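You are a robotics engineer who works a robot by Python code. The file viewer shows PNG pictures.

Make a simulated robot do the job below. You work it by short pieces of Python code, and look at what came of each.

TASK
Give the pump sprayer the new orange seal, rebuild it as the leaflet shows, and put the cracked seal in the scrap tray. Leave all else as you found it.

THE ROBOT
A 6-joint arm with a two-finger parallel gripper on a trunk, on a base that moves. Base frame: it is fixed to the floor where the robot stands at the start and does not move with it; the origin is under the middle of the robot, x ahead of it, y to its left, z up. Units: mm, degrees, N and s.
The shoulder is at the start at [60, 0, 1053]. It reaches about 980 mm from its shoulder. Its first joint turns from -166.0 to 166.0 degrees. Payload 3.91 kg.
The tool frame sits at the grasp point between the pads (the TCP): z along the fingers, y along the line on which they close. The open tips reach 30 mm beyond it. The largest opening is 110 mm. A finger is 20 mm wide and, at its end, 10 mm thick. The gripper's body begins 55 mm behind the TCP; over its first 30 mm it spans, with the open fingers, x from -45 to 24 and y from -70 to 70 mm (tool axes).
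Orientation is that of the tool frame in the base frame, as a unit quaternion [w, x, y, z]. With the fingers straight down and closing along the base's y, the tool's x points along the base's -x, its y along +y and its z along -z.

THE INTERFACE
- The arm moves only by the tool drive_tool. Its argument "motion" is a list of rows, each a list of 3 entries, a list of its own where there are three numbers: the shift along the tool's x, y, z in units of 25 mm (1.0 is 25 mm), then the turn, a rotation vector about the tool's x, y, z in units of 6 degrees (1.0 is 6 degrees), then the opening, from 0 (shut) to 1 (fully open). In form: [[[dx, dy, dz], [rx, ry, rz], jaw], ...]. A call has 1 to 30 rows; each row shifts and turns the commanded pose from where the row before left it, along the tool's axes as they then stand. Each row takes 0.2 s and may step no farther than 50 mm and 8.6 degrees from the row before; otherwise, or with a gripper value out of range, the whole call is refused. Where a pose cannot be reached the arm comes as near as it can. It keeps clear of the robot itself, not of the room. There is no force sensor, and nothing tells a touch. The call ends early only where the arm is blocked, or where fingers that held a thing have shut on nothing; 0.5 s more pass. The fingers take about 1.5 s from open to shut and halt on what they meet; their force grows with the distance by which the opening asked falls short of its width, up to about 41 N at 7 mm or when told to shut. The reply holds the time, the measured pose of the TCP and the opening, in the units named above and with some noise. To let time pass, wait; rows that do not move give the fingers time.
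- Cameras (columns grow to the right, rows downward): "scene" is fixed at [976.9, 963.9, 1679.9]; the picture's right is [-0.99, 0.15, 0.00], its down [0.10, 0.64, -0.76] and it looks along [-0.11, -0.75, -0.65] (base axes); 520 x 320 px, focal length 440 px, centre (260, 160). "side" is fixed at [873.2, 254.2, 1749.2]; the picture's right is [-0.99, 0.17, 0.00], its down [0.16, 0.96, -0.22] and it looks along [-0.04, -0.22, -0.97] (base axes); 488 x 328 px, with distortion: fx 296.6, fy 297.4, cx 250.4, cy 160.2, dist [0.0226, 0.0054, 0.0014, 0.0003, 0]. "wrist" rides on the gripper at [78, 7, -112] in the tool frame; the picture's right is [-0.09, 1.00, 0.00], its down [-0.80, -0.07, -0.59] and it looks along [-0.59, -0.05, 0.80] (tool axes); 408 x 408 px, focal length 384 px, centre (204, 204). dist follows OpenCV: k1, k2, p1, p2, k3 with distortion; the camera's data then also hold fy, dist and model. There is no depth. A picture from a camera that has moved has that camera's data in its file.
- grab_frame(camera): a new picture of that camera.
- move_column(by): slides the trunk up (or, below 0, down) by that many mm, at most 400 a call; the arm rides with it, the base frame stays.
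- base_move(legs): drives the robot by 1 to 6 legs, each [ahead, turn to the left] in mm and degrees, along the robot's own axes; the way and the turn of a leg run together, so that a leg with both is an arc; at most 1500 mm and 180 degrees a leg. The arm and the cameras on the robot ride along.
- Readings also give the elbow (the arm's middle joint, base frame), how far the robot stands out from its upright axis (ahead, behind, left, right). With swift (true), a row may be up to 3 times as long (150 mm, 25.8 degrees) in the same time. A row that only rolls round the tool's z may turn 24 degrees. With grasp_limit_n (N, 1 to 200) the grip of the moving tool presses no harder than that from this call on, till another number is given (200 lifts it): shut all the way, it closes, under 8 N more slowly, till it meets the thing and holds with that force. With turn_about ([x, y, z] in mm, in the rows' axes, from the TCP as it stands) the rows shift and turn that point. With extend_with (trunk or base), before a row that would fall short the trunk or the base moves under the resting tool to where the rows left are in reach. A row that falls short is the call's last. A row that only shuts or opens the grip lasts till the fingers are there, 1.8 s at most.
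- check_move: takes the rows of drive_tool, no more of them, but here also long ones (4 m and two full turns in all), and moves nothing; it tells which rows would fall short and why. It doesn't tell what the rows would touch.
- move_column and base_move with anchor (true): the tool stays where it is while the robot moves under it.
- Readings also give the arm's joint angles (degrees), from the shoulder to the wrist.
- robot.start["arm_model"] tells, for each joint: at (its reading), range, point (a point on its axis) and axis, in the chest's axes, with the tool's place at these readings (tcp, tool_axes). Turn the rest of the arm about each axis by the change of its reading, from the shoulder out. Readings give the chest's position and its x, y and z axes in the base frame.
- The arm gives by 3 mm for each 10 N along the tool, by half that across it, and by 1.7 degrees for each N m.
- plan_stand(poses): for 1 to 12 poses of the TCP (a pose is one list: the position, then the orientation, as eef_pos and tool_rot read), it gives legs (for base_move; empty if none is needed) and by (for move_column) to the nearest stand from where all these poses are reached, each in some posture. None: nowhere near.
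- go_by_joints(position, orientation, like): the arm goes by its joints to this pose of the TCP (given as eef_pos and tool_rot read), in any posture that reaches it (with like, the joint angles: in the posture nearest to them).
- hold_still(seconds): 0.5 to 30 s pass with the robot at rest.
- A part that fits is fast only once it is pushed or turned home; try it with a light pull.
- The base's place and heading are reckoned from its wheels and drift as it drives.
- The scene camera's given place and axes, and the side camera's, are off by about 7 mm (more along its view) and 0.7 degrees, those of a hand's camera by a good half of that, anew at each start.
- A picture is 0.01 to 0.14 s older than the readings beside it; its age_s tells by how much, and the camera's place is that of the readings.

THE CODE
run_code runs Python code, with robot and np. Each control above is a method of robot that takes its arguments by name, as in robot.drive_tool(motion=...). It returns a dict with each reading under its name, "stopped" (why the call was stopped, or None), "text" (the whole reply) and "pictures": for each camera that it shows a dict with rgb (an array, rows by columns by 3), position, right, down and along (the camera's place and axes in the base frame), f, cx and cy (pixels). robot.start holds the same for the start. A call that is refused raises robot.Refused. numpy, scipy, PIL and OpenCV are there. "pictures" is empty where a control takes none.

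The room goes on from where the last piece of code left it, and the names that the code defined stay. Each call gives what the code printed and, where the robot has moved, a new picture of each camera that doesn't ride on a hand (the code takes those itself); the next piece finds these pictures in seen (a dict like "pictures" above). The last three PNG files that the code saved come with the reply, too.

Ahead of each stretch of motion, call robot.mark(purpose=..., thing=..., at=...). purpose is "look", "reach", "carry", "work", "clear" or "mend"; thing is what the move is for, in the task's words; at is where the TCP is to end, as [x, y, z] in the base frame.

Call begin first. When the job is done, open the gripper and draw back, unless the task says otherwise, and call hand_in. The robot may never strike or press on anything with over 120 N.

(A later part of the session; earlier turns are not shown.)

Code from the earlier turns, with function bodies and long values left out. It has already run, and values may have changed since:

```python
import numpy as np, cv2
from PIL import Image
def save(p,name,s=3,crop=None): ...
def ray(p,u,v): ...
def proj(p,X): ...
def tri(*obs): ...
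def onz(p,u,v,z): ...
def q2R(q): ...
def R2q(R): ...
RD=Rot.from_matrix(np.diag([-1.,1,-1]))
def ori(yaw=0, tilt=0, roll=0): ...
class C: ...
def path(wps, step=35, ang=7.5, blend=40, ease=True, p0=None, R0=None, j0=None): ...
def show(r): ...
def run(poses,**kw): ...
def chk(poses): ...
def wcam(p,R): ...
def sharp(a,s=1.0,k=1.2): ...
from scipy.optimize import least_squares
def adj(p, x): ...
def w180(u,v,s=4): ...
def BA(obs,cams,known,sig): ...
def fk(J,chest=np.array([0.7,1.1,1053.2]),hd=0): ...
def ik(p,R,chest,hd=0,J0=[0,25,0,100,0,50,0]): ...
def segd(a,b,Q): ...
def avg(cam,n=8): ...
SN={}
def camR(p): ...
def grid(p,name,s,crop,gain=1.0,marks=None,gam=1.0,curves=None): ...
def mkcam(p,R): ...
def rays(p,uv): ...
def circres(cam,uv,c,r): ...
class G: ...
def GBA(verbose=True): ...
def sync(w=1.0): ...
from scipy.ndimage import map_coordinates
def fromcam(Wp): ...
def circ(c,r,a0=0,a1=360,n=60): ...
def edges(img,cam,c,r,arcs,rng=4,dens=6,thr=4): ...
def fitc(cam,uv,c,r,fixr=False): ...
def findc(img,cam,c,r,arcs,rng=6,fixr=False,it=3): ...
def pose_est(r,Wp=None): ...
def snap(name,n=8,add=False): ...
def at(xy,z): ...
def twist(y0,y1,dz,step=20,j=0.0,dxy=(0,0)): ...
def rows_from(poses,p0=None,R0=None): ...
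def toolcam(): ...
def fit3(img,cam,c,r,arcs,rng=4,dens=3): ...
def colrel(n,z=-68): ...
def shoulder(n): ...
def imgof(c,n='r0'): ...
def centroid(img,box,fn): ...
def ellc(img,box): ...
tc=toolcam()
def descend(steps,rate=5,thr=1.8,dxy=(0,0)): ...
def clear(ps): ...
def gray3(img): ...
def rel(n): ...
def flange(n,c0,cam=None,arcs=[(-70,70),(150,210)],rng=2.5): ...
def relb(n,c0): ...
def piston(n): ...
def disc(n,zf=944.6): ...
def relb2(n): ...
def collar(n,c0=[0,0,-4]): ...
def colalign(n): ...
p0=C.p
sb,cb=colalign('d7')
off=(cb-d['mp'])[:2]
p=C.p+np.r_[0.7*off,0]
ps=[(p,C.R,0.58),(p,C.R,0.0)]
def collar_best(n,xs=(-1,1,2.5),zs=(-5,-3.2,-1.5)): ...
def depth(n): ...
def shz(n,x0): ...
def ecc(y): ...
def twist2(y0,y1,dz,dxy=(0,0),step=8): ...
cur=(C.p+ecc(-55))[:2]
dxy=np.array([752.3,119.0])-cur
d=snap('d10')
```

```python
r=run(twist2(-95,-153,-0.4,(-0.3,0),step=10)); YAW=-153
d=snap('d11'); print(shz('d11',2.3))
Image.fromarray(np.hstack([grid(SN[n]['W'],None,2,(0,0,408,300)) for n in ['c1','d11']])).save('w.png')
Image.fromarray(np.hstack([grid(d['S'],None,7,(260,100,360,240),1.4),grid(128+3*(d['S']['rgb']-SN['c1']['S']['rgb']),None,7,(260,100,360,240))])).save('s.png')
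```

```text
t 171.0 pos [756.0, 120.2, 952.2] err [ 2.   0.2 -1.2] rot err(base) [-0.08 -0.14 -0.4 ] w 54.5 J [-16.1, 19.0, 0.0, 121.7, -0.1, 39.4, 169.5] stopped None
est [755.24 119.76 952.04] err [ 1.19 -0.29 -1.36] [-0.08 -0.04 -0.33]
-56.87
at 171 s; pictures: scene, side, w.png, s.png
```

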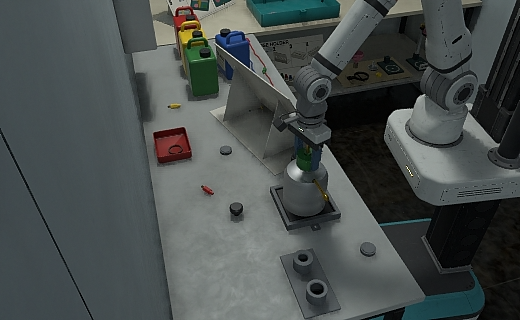

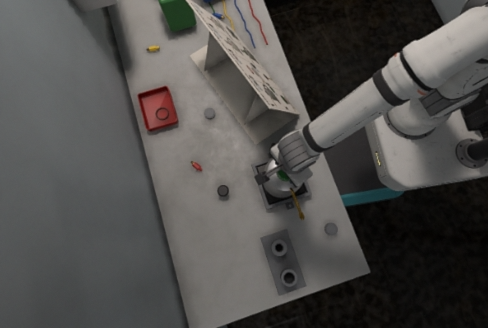

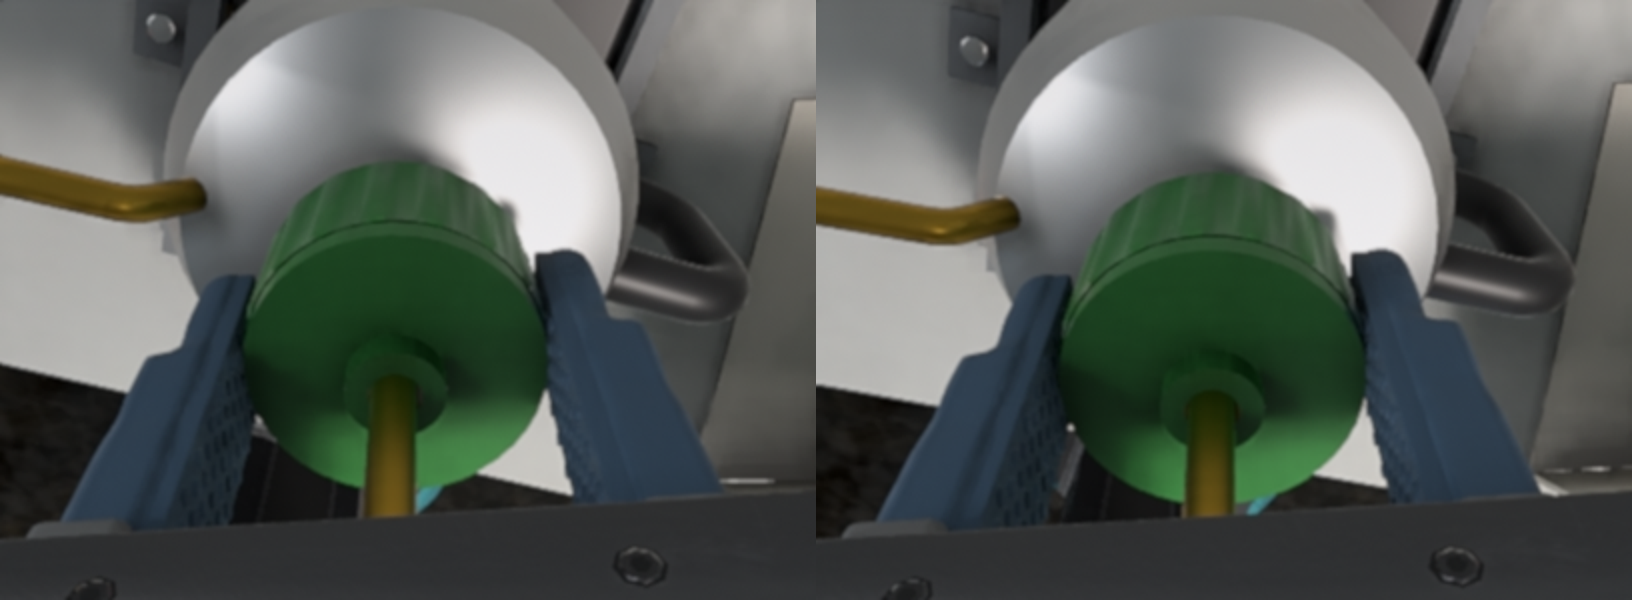

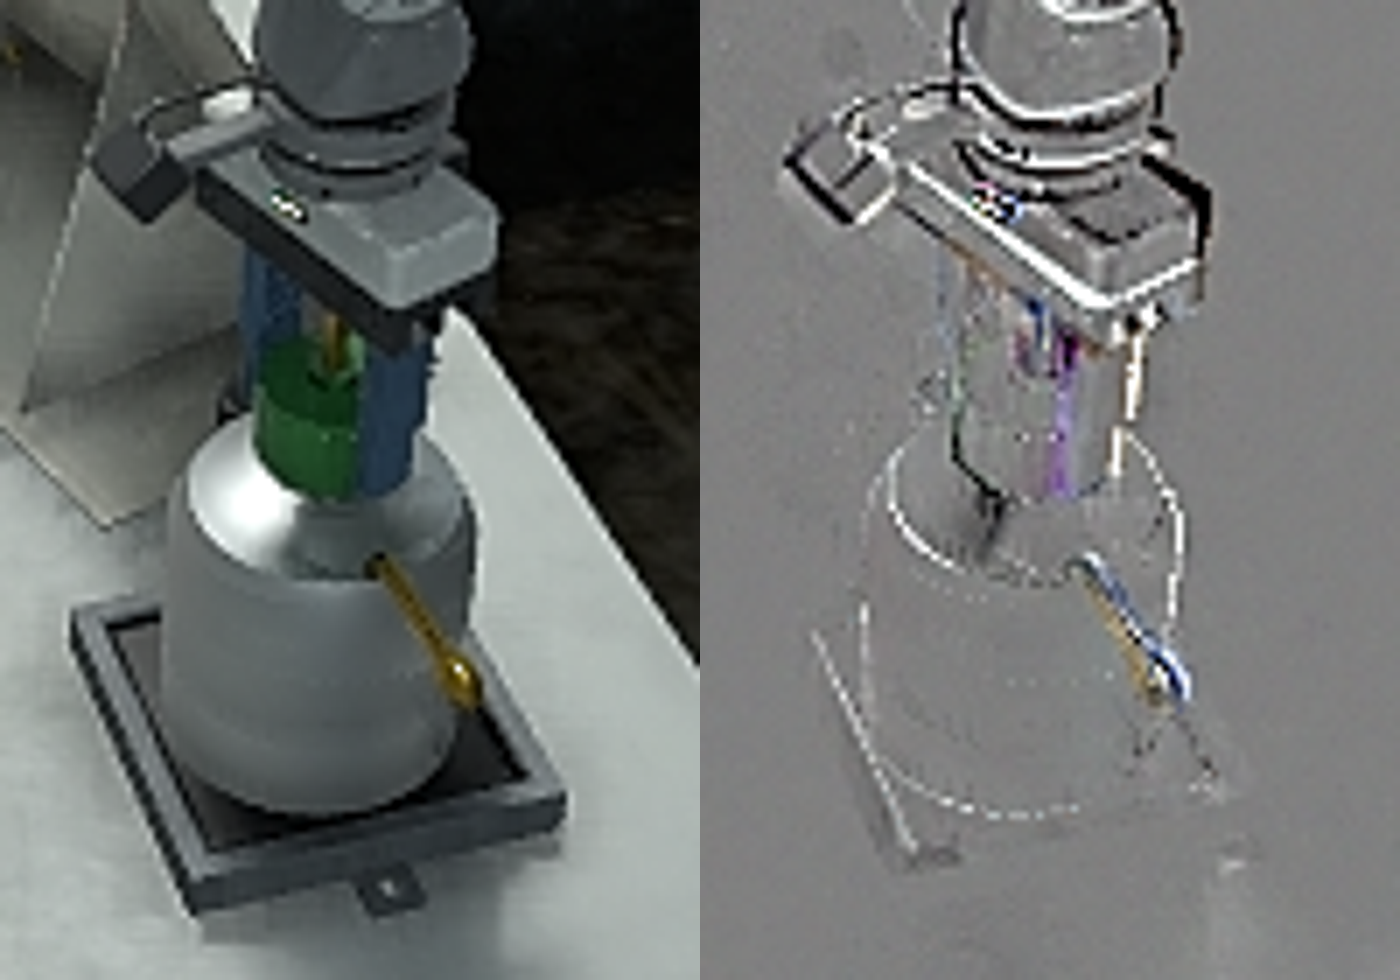

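```python
ps=[(C.p,C.R,0.64)]+twist(-153,-10,0.8,step=21,j=0.64,dxy=np.array([752.6,118.9])-C.p[:2])
r=run(ps)
d=snap('d12')
a=findc(gray3(d['W']['rgb']),tc,[0,0,894.5-d['mp'][2]],51.3,[(100,150),(210,260)],3,fixr=True); print(a[:3])
off=(d['mR']*RD.inv()).apply(np.r_[a[0][:2]-[0.3,0],0])[:2]; print('off',off)
assert np.linalg.norm(off)<2.5
p=C.p+np.r_[0.7*off,0]
r=run([(p,C.R,0.58),(p,C.R,0.0)]); d=snap('d13')
YAW=-10
def yawof(dd): return float(np.degrees(np.arctan2(*(dd['mR']*RD.inv()).apply([1,0,0])[[1,0]])))
r=run(twist(YAW,-45,-0.3,step=9)); YAW=-45; d=snap('d14'); print('lag',yawof(d)-YAW)
Image.fromarray(np.hstack([grid(SN[n]['W'],None,2,(0,0,408,300)) for n in ['d13','d14']])).save('w.png')
```

```text
t 173.5 pos [752.9, 119.6, 952.8] err [ 0.3  0.7 -1.4] rot err(base) [0.01 0.11 0.24] w 70.6 J [-16.0, 18.6, 0.0, 122.2, 0.0, 39.3, 25.6] stopped None
est [752.04 119.76 951.92] err [-0.56  0.86 -2.28] [-0.    0.12  0.34]
(array([  1.63263556,   0.41346455, -57.42227207]), np.float64(51.3), np.float64(0.12369457971937126))
off [1.38310131 0.18410066]
t 174.8 pos [753.1, 119.9, 952.8] err [-0.5  0.9 -1.4] rot err(base) [ 0.01  0.11 -0.1 ] w 54.0 J [-16.0, 18.6, 0.0, 122.1, 0.0, 39.4, 26.2] stopped None
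est [752.4  120.12 952.63] err [-1.17  1.1  -1.57] [-0.    0.1  -0.13]
t 176.0 pos [753.0, 120.1, 952.8] err [-0.6  1.1 -1.1] rot err(base) [ 0.15  0.06 -0.18] w 54.0 J [-15.9, 18.7, 0.0, 122.0, 0.3, 39.3, 60.9] stopped None
est [753.18 120.07 952.41] err [-0.39  1.04 -1.49] [ 0.16  0.09 -0.21]
lag -0.21074492360502006
at 176 s; pictures: scene, side, w.png
```

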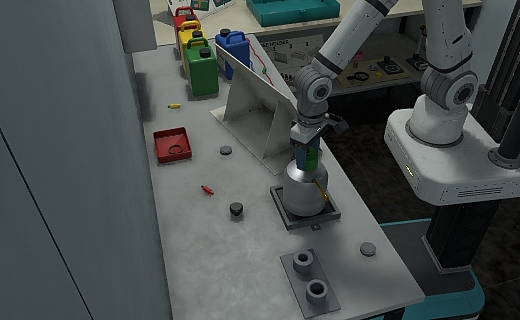

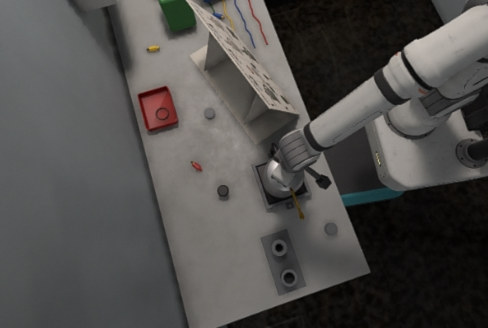

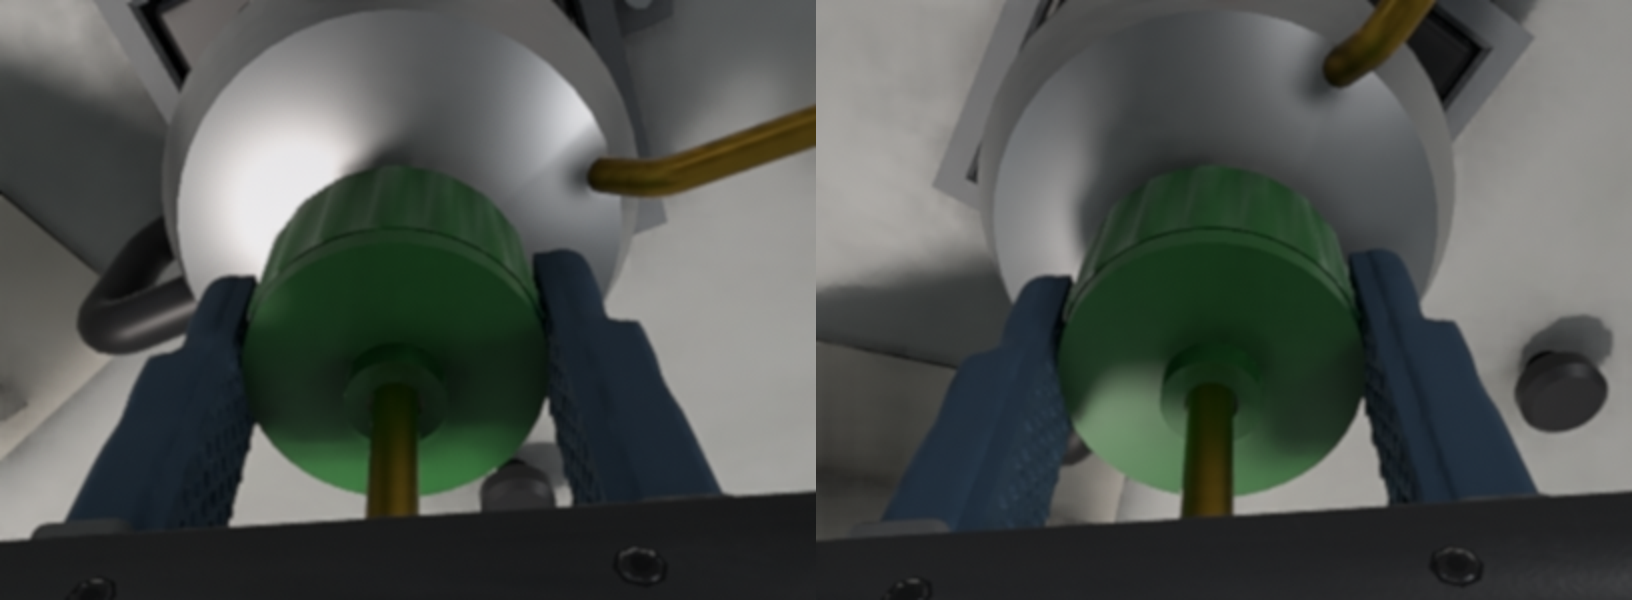

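```python
def ribs(n,c=(1.0,0,-3)):
    img=SN[n]['W']['rgb']@np.array([.299,.587,.114]); out=[]
    for z in np.linspace(-11,-32,15):
        uv=proj(tc,circ([c[0],c[1],z],27.4,130,230,401)); out.append(map_coordinates(img,[uv[:,1]-.5,uv[:,0]-.5],order=1))
    a=np.array(out); a=a-cv2.GaussianBlur(a,(0,0),sigmaX=25,sigmaY=0.1); return a
def slip(n0,n1):
    a=ribs(n0).mean(0); b=ribs(n1).mean(0); cs_=[np.corrcoef(a[40:-40],np.roll(b,-k)[40:-40])[0,1] for k in range(-30,31)]
    return (np.argmax(cs_)-30)/4, round(max(cs_),2)
def noz(n):
    return np.round(centroid(SN[n]['S']['rgb'],(320,191,334,204),lambda a:np.clip(a[...,0]-a[...,2]-10,0,None)),2)
def status(n,ref='d13'): print(n,'lag',round(yawof(SN[n])-YAW,2),'w',SN[n]['w'],'slip',slip(ref,n),'nozzle',noz(n),'sh',shz(n,1.2))
print(noz('c0'),noz('d13')); status('d14')
r=run(twist(YAW,-65,-0.15,step=7)); YAW=-65; d=snap('d15'); status('d15','d14')
Image.fromarray(np.hstack([grid(SN[n]['W'],None,4,(100,50,300,200),1.8) for n in ['d14','d15']])).save('w.png')
```

```text
[325.68 195.99] [324.96 196.13]
d14 lag -0.21 w 54.0 slip (np.float64(0.0), np.float64(0.81)) nozzle [324.96 196.07] sh -58.11
t 176.9 pos [753.2, 120.6, 952.5] err [-0.4  1.6 -1.2] rot err(base) [0.06 0.1  0.32] w 54.0 J [-16.0, 18.8, 0.0, 121.9, 0.2, 39.3, 80.4] stopped None
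est [754.21 120.12 952.29] err [ 0.64  1.09 -1.46] [0.1  0.07 0.39]
d15 lag 0.39 w 54.0 slip (np.float64(0.0), np.float64(0.89)) nozzle [324.84 196.04] sh -57.89
at 177 s; pictures: scene, side, w.png
```

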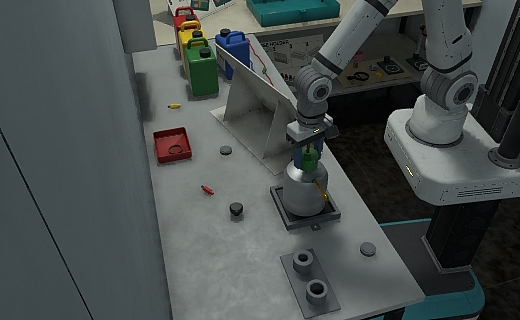

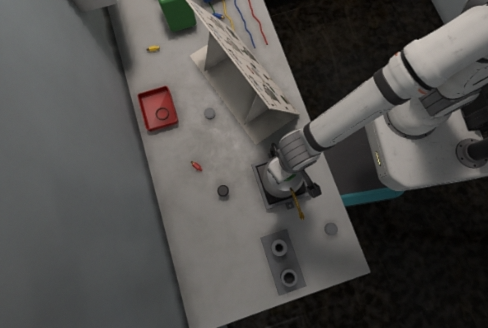

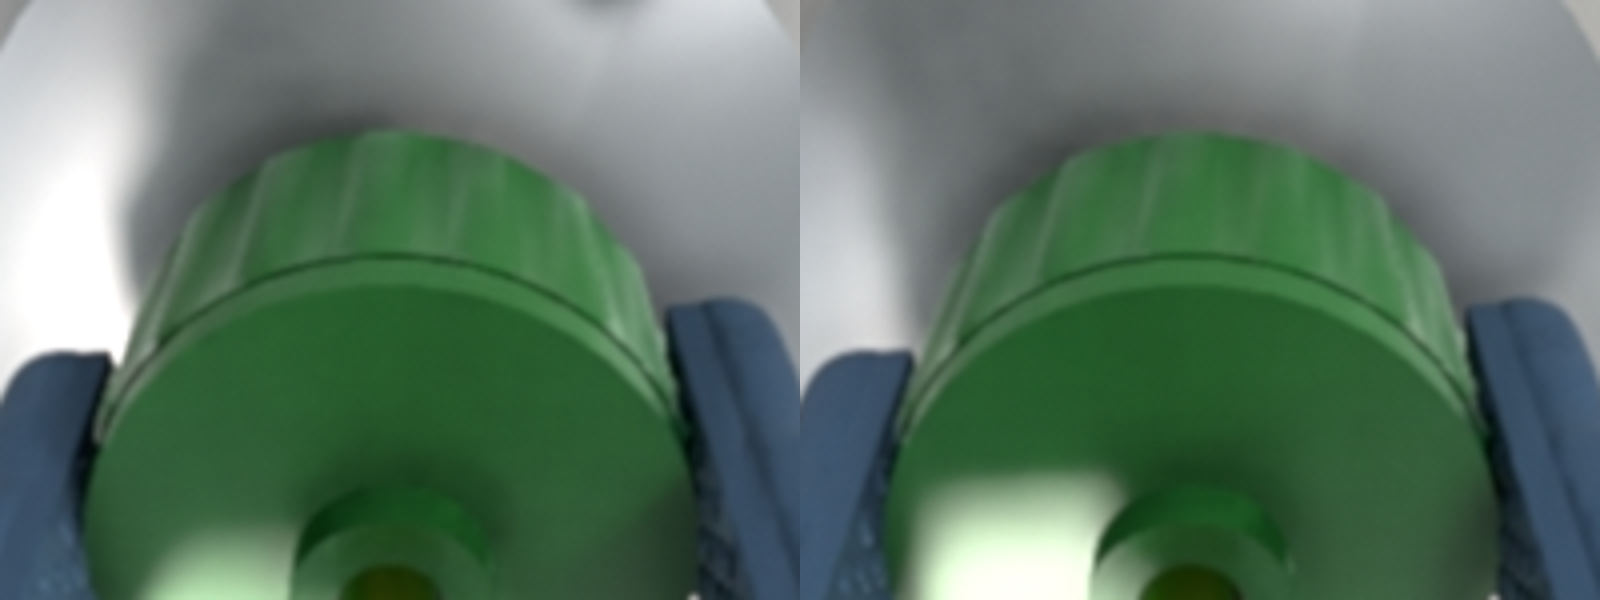

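```python
k=15
for i in range(4):
    r=run(twist(YAW,YAW-13,-0.1,step=6.5)); YAW-=13; k+=1; d=snap('d%d'%k); status('d%d'%k,'d%d'%(k-1))
    if r['stopped'] or yawof(d)-YAW>1.0 or abs(slip('d%d'%(k-1),'d%d'%k)[0])>1.5: break
Image.fromarray(np.hstack([grid(SN[n]['W'],None,4,(100,50,300,200),1.8) for n in ['d%d'%(k-1),'d%d'%k]])).save('w.png')
Image.fromarray(np.hstack([grid(d['S'],None,7,(260,100,360,240),1.4),grid(128+3*(d['S']['rgb']-SN['c2']['S']['rgb']),None,7,(260,100,360,240))])).save('s.png')
```

```text
t 177.6 pos [753.1, 120.3, 952.4] err [-0.5  1.3 -1.2] rot err(base) [0.07 0.09 1.07] w 53.9 J [-15.9, 18.8, 0.0, 122.0, 0.3, 39.3, 92.7] stopped None
est [753.37 119.87 951.63] err [-0.2   0.84 -2.02] [0.15 0.09 1.03]
d16 lag 1.03 w 53.9 slip (np.float64(1.75), np.float64(0.82)) nozzle [324.73 195.91] sh -57.04
at 178 s; pictures: scene, side, w.png, s.png
```

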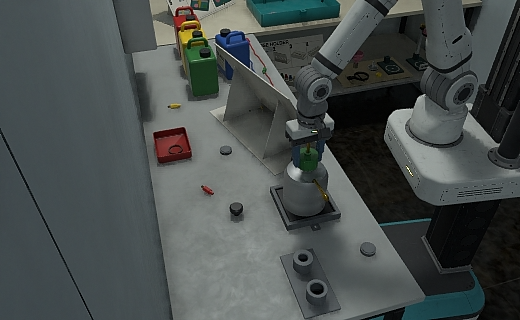

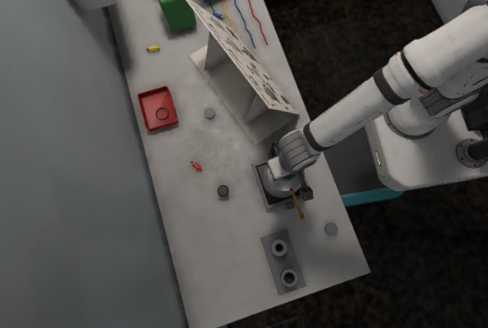

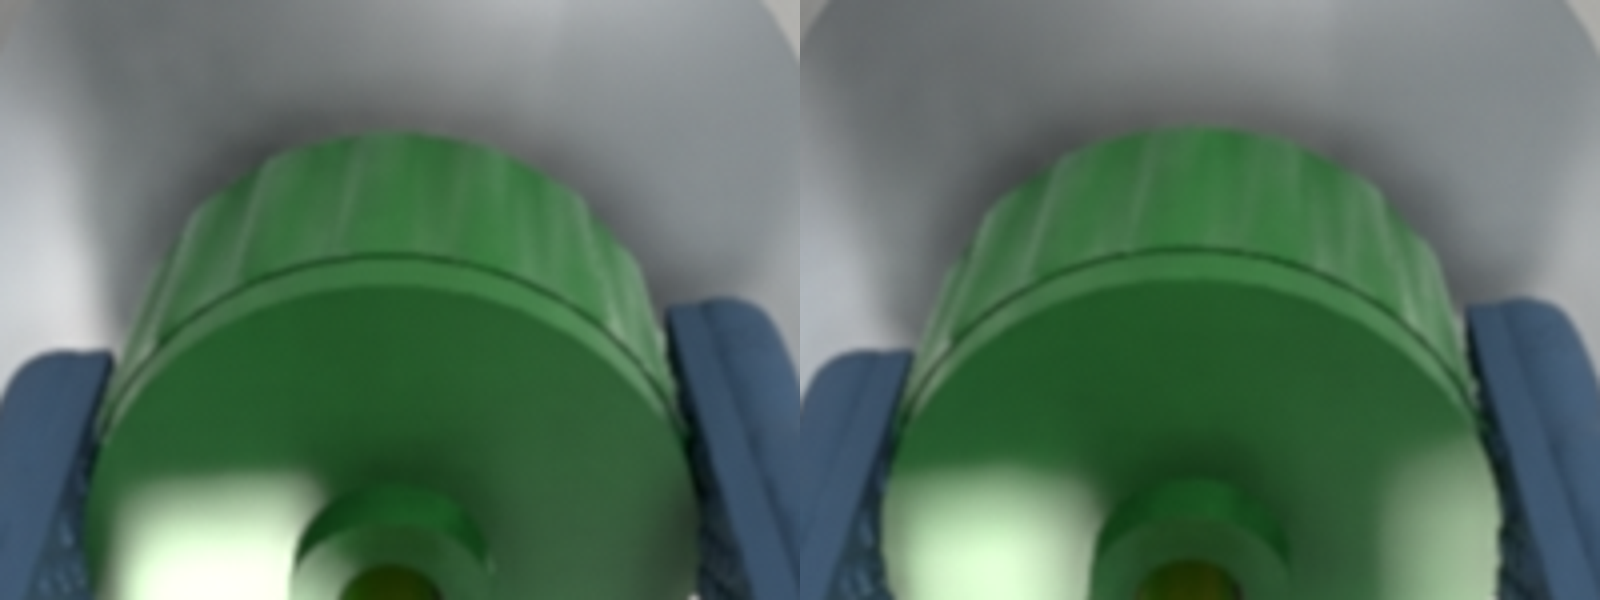

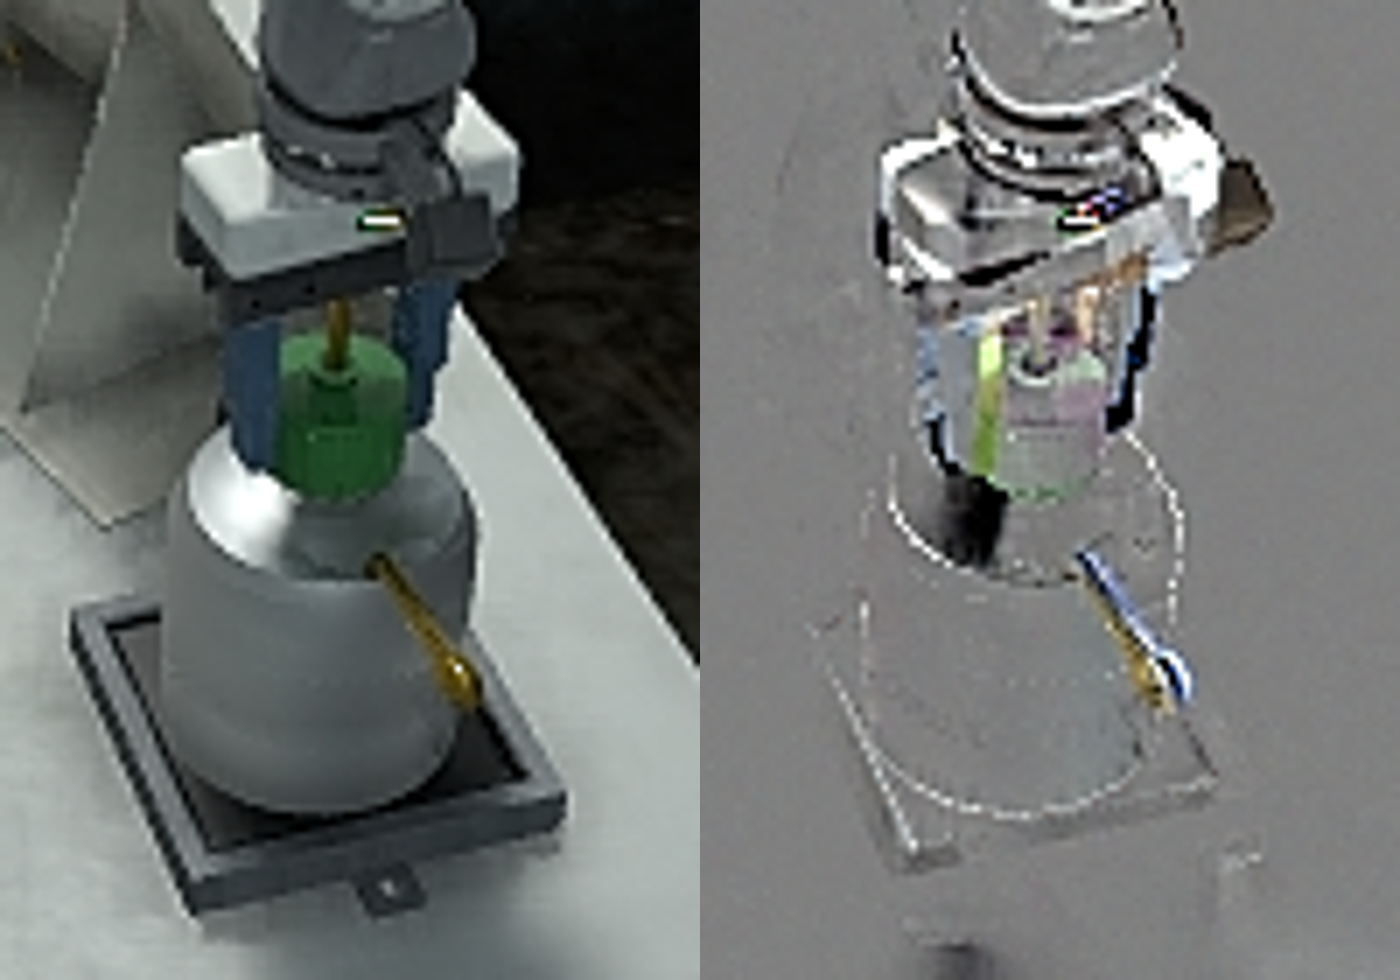

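```python
r=run(twist(YAW,YAW-6,0,step=3)); YAW-=6; k+=1; d=snap('d%d'%k); status('d%d'%k,'d%d'%(k-1))
Image.fromarray(np.hstack([grid(SN[n]['W'],None,4,(100,50,300,200),1.8) for n in ['d%d'%(k-1),'d%d'%k]])).save('w.png')
im=np.vstack([np.clip(128+ribs(n)*14,0,255) for n in ['d13','d14','d15','d16','d17']]).astype(np.uint8); Image.fromarray(im).resize((1203,450)).save('r.png')
```

```text
t 178.3 pos [753.0, 120.1, 952.4] err [-0.6  1.1 -1.2] rot err(base) [0.24 0.09 1.54] w 53.7 J [-15.9, 18.8, 0.0, 122.0, 0.3, 39.2, 98.1] stopped None
est [753.17 119.84 951.6 ] err [-0.4   0.81 -2.05] [0.19 0.06 1.54]
d17 lag 1.54 w 53.7 slip (np.float64(1.5), np.float64(0.85)) nozzle [324.73 196.18] sh -58.53
at 178 s; pictures: scene, side, w.png, r.png
```

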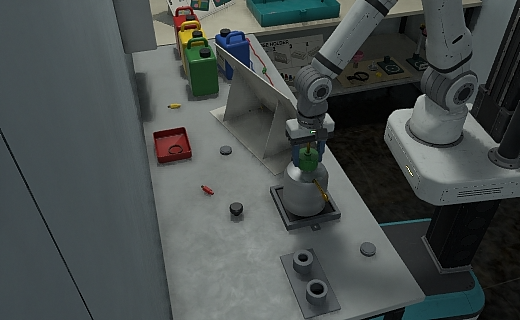

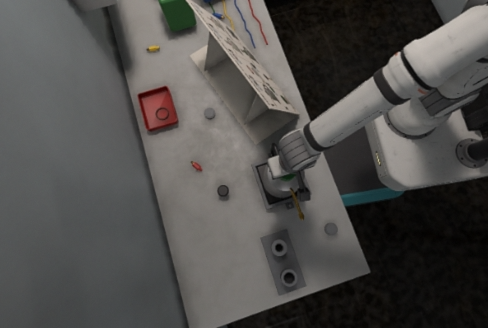

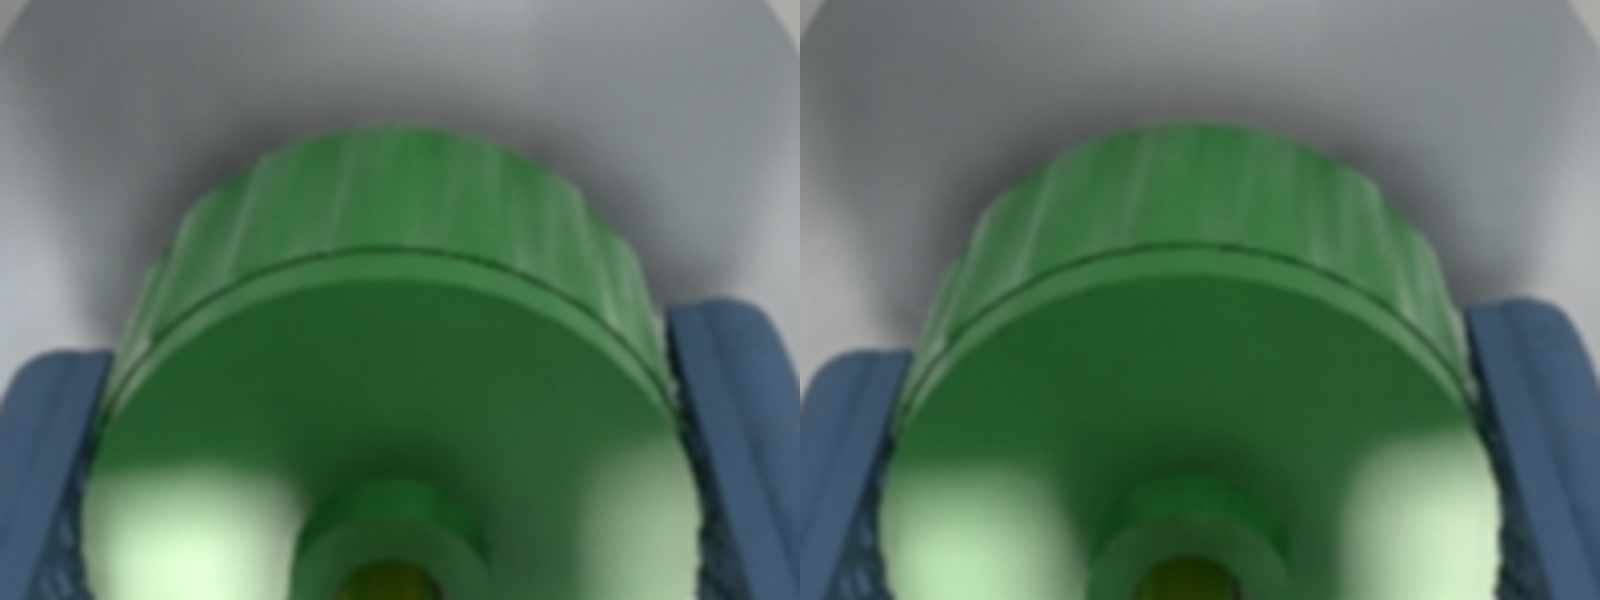

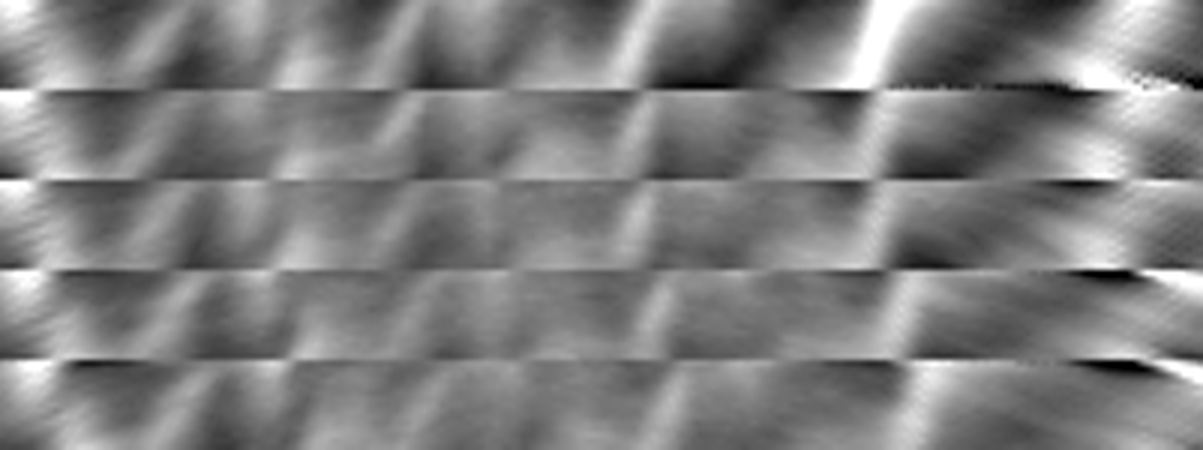

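```python
r=run(twist(YAW,YAW-6,0,step=3)); YAW-=6; k+=1; d=snap('d%d'%k); status('d%d'%k,'d%d'%(k-1))
Image.fromarray(np.hstack([grid(SN[n]['W'],None,2,(0,0,408,300),1.4) for n in ['d%d'%(k-1),'d%d'%k]])).save('w.png')
```

```text
t 179.1 pos [752.5, 119.6, 952.3] err [-1.1  0.6 -1.3] rot err(base) [0.   0.   1.46] w 53.6 J [-16.0, 18.7, 0.0, 122.1, 0.1, 39.2, 104.4] stopped None
est [752.86 119.61 952.1 ] err [-0.71  0.58 -1.55] [0.06 0.02 1.49]
d18 lag 1.49 w 53.6 slip (np.float64(1.0), np.float64(0.95)) nozzle [324.61 196.28] sh -58.74
at 179 s; pictures: scene, side, w.png
```

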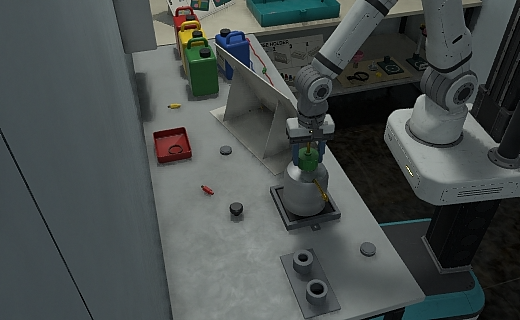

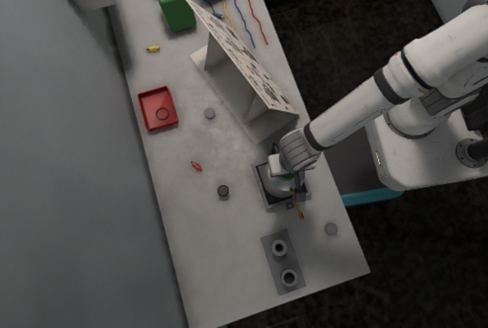

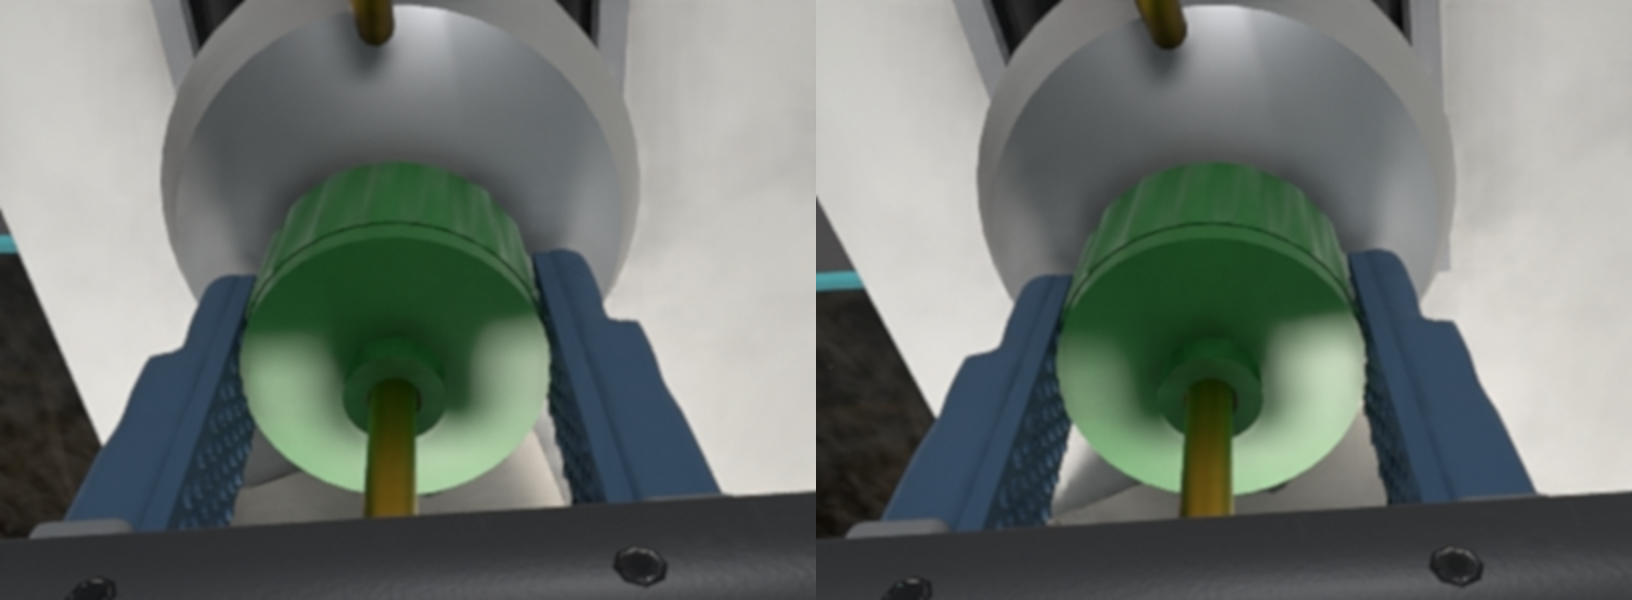

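```python
for i in range(3):
    y0=yawof(d)
    r=run(twist(YAW,YAW-7,0,step=3.5)); YAW-=7; k+=1; d=snap('d%d'%k); status('d%d'%k,'d%d'%(k-1))
    turned=y0-yawof(d)-slip('d%d'%(k-1),'d%d'%k)[0]; print('collar turned',round(turned,1))
    if r['stopped'] or turned<3 or yawof(d)-YAW<0.7: break
Image.fromarray(np.hstack([grid(SN[n]['W'],None,2,(0,0,408,300),1.4) for n in ['d%d'%(k-1),'d%d'%k]])).save('w.png')
im=np.vstack([np.clip(128+ribs('d%d'%j)*14,0,255) for j in range(14,k+1)]).astype(np.uint8); Image.fromarray(im).resize((1203,60*(k-13))).save('r.png')
```

```text
t 179.8 pos [752.5, 118.4, 953.0] err [-1.1 -0.6 -0.6] rot err(base) [ 0.16 -0.01  2.54] w 53.8 J [-15.9, 18.7, 0.0, 122.2, 0.1, 39.2, 110.1] stopped None
est [752.57 118.18 952.11] err [-1.   -0.84 -1.54] [0.11 0.02 2.64]
d19 lag 2.64 w 53.8 slip (np.float64(2.5), np.float64(0.9)) nozzle [324.61 196.28] sh -55.18
collar turned 3.4
t 180.6 pos [752.5, 118.6, 953.0] err [-1.1 -0.4 -0.6] rot err(base) [-0.07  0.09  1.66] w 54.6 J [-15.9, 18.7, 0.0, 122.2, 0.0, 39.2, 118.2] stopped None
est [752.87 118.29 951.76] err [-0.7  -0.74 -1.89] [-0.04  0.09  1.68]
d20 lag 1.68 w 54.6 slip (np.float64(6.75), np.float64(0.94)) nozzle [324.6  196.25] sh -55.67
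collar turned 1.2
at 181 s; pictures: scene, side, w.png, r.png
```

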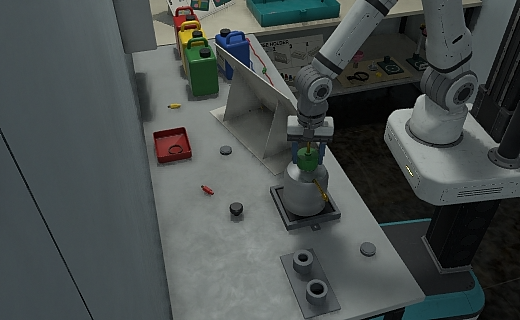

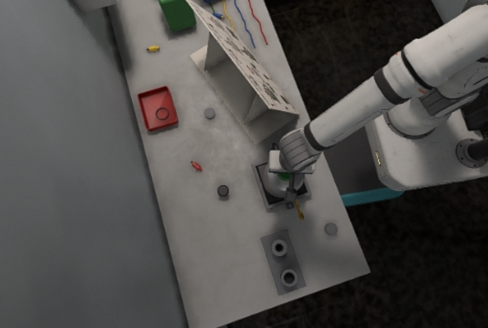

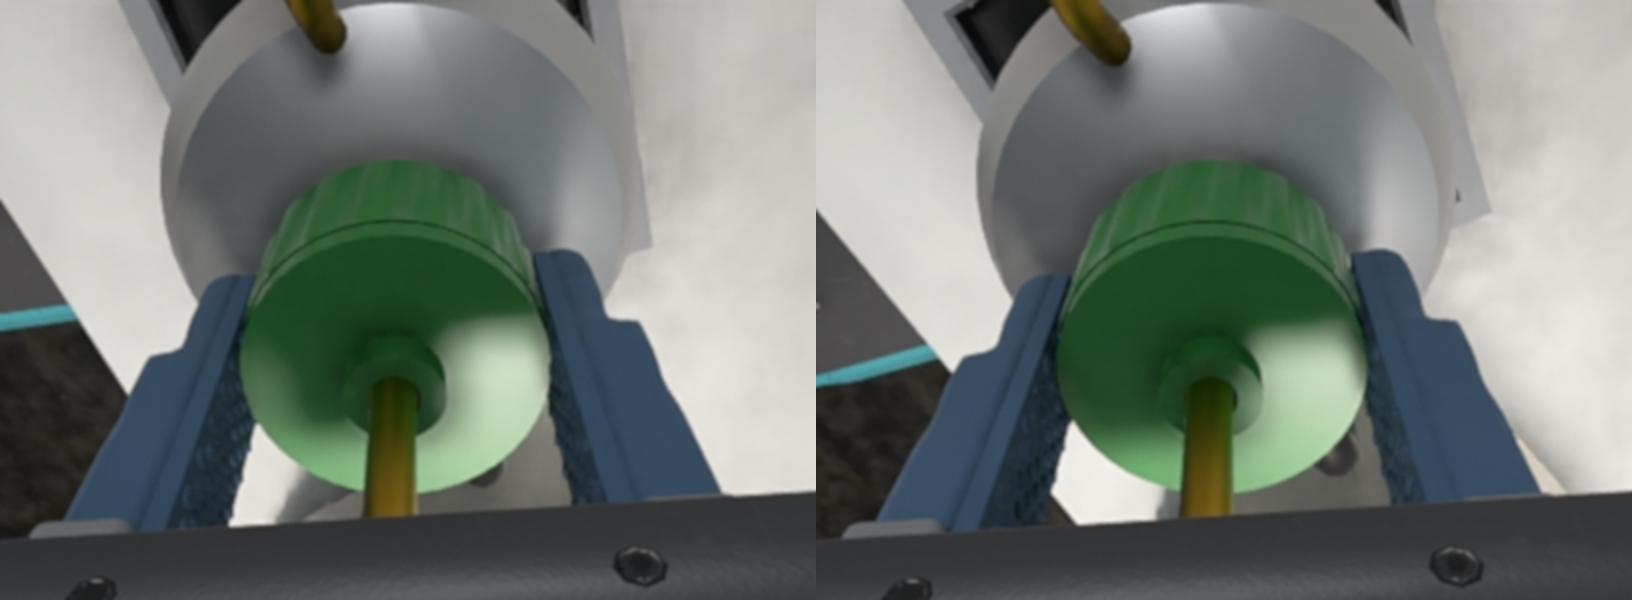

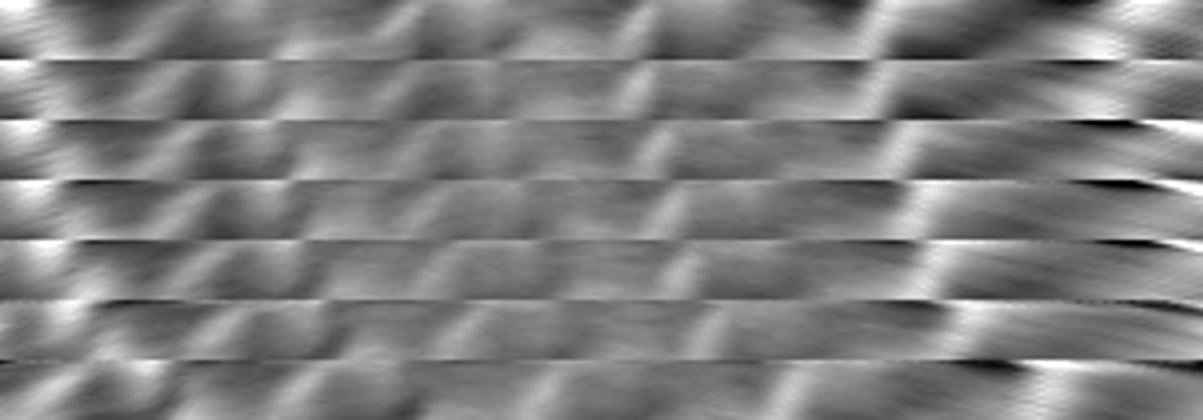

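```python
import inspect
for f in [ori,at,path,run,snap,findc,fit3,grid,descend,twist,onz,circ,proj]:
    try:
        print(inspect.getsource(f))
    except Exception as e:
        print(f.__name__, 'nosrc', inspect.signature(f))
print(C.p,C.j,yawof(C.R))
print(list(SN.keys()))
for k in ['k1','k2','k3','k4','k5','k6','k7','k8','k9','d20']:
    if k in SN: print(k, np.round(SN[k]['mp'],1), round(yawof(SN[k]['mR']),1))
print({k:v for k,v in C.last.items() if k not in('pictures','text')})
```

```text
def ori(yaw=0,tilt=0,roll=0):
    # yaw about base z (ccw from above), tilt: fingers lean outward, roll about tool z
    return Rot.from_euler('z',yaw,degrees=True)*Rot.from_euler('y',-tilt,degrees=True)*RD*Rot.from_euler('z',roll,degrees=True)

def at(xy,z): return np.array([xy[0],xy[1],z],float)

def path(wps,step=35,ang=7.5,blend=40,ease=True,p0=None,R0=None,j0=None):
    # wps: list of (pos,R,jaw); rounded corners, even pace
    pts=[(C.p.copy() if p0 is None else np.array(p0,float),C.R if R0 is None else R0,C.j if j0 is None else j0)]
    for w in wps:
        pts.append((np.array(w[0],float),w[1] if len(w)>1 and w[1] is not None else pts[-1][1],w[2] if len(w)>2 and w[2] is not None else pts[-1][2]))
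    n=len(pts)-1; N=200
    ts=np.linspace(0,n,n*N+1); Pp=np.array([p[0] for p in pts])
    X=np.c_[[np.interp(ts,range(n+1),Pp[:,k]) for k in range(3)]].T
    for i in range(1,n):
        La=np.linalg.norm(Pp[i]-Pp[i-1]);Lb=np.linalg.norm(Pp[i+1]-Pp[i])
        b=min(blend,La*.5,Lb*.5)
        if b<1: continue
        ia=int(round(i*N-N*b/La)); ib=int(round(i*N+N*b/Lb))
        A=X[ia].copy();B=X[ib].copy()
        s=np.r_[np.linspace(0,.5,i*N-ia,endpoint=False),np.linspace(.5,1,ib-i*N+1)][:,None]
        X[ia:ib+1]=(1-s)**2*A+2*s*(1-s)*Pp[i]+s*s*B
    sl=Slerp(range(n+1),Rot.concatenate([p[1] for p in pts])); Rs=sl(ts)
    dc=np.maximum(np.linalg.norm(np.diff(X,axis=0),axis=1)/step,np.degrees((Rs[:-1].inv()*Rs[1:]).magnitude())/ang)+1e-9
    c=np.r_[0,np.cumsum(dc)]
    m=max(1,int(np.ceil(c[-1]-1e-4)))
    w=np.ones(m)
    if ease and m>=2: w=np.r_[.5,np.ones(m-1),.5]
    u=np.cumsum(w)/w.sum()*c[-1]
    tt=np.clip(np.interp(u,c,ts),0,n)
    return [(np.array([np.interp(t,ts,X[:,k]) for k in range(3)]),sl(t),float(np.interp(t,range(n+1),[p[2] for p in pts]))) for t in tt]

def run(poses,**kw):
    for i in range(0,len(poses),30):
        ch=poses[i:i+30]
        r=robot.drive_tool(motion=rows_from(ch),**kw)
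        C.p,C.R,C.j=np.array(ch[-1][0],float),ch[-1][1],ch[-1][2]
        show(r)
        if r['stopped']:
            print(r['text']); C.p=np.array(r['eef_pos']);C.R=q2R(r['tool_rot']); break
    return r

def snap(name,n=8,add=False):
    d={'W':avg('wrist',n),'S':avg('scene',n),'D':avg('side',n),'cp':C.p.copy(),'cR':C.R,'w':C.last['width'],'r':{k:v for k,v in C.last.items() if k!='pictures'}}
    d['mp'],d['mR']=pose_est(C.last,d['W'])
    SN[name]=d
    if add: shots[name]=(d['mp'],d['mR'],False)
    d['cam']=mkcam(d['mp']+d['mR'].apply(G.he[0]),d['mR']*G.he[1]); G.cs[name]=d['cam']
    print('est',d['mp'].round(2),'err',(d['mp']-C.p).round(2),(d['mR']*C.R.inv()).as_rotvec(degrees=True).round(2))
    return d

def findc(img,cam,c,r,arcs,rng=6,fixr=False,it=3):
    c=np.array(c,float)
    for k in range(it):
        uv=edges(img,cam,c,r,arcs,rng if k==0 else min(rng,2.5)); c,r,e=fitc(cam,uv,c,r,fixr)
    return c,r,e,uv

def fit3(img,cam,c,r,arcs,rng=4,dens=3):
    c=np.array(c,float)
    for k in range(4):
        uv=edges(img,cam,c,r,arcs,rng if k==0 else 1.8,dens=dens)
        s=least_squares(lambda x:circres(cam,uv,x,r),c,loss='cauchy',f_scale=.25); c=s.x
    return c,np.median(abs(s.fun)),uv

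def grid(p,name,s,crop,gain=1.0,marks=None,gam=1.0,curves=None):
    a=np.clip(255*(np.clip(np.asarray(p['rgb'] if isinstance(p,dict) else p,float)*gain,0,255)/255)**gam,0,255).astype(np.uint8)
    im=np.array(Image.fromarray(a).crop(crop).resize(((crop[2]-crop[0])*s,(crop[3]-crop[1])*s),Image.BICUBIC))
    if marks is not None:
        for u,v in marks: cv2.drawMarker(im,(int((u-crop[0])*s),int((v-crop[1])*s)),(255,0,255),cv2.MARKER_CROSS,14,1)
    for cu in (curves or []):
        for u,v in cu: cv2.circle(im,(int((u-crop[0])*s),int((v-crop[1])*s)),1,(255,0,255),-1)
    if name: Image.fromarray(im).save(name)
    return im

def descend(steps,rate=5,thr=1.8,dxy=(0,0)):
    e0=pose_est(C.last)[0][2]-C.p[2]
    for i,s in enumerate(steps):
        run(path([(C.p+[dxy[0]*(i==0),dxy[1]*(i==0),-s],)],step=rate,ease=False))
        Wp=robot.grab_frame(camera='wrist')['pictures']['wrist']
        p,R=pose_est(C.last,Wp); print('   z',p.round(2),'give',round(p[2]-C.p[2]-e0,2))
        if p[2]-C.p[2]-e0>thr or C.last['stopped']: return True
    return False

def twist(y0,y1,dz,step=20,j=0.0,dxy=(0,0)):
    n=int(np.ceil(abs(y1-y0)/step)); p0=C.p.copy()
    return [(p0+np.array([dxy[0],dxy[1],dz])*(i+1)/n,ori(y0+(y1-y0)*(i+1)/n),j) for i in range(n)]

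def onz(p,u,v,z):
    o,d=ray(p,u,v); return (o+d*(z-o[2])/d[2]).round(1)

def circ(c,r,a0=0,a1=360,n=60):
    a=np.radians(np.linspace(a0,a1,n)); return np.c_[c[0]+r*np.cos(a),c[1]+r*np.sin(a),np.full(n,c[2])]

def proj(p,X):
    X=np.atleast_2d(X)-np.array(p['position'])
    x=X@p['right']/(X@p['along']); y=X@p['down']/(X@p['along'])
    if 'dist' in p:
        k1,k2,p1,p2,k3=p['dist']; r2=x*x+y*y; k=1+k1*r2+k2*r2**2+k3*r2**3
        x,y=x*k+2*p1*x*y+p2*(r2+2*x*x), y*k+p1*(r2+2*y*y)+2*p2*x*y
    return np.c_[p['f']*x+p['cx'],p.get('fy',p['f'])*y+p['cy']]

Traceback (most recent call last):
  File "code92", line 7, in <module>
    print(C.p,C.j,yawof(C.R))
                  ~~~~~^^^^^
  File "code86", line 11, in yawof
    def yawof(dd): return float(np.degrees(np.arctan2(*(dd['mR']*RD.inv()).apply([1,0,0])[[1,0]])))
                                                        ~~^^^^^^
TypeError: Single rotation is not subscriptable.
at 181 s; pictures: none, as the robot has not moved
```

```python
print(C.p,C.j)
print(list(SN.keys()))
for k in ['k1','k2','k3','k4','k5','k6','k7','k8','k9','d20']:
    if k in SN: print(k, np.round(SN[k]['mp'],1), np.round(SN[k]['cp'],1), round(yawof(SN[k]),1), SN[k]['w'])
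print({k:v for k,v in C.last.items() if k not in('pictures','text')})
ims=[grid(SN[k]['W'],None,2,(0,0,408,408)) for k in ['k2','k5','k9']]
Image.fromarray(np.hstack(ims)).save('a.png')
grid(SN['d20']['S'],'b.png',3,(0,0,520,320))
grid(SN['d20']['D'],'c.png',3,(0,0,488,328))
```

```text
[753.56817092 119.02887047 953.64807332] 0.0
['k0', 'k1', 'k2', 'k3', 'k4', 'k5', 'k6', 'k7', 'k8', 'k9', 'c0', 'c1', 'c2', 'c3', 'c4', 'c5', 'c6', 'c7', 'c8', 'c9', 'c10', 'c11', 'c12', 'c13', 'c14', 'c15', 'r0', 'r1', 'r2', 'r3', 'r4', 'r5', 'r6', 'r7', 'b0', 'b1', 'b2', 'b3', 'b4', 'b5', 's0', 's1', 's2', 't0', 't1', 't2', 'n0', 'n1', 'n2', 'n3', 'n4', 'n5', 'n6', 'b6', 'b7', 'b8', 'b9', 'b10', 'b11', 'b12', 'r8', 'r9', 'r10', 'r11', 'r12', 'r13', 'r14', 'r15', 'd0', 'd1', 'd2', 'd3', 'd4', 'd5', 'd6', 'd7', 'd8', 'd9', 'd10', 'd11', 'd12', 'd13', 'd14', 'd15', 'd16', 'd17', 'd18', 'd19', 'd20']
k1 [ 753.4  117.1 1058.5] [ 752.  119. 1058.] -0.3 68.3
k2 [ 754.3  119.8 1022.3] [ 751.5  119.6 1023. ] -0.1 51.0
k3 [ 751.4  118.8 1022.2] [ 749.7  118.9 1023. ] -0.1 36.0
k4 [ 751.6  119.8 1033.7] [ 749.7  118.9 1035. ] -0.1 36.0
k5 [ 752.8  118.7 1060.7] [ 749.7  118.9 1062. ] -0.1 36.0
k6 [945.7 125.  809.9] [945. 125. 812.] -0.1 36.0
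k7 [945.9 125.3 796.4] [945. 125. 797.] -0.1 36.0
k8 [946.7 126.  796. ] [945.  125.  794.5] -0.0 36.0
k9 [946.8 126.3 795.6] [945.  125.  796.5] 0.1 55.3
d20 [752.9 118.3 951.8] [753.6 119.  953.6] -102.3 54.6
{'stopped': None, 't': 180.6, 'eef_pos': [752.5, 118.6, 953.0], 'tool_rot': [0.0, 0.779, 0.627, -0.001], 'width': 54.6, 'joint angles': [-15.9, 18.7, 0.0, 122.2, 0.0, 39.2, 118.2], 'elbow': [498.8, 46.6, 1420.2], "joints allow a turn about the tool's z of": [50.0, -290.0], 'trunk travel left (down, up)': [-478.0, 132.0], 'robot x, y, heading': [280.7, 3.7, -0.1], 'stands out': [530.0, 260.0, 263.0, 263.0], 'chest position': [282.0, 1.3, 1053.3], 'chest axes': [[1.0, -0.0009, 0.0001], [0.0009, 1.0, 0.0], [-0.0001, 0.0, 1.0]]}
at 181 s; pictures: b.png, c.png
```

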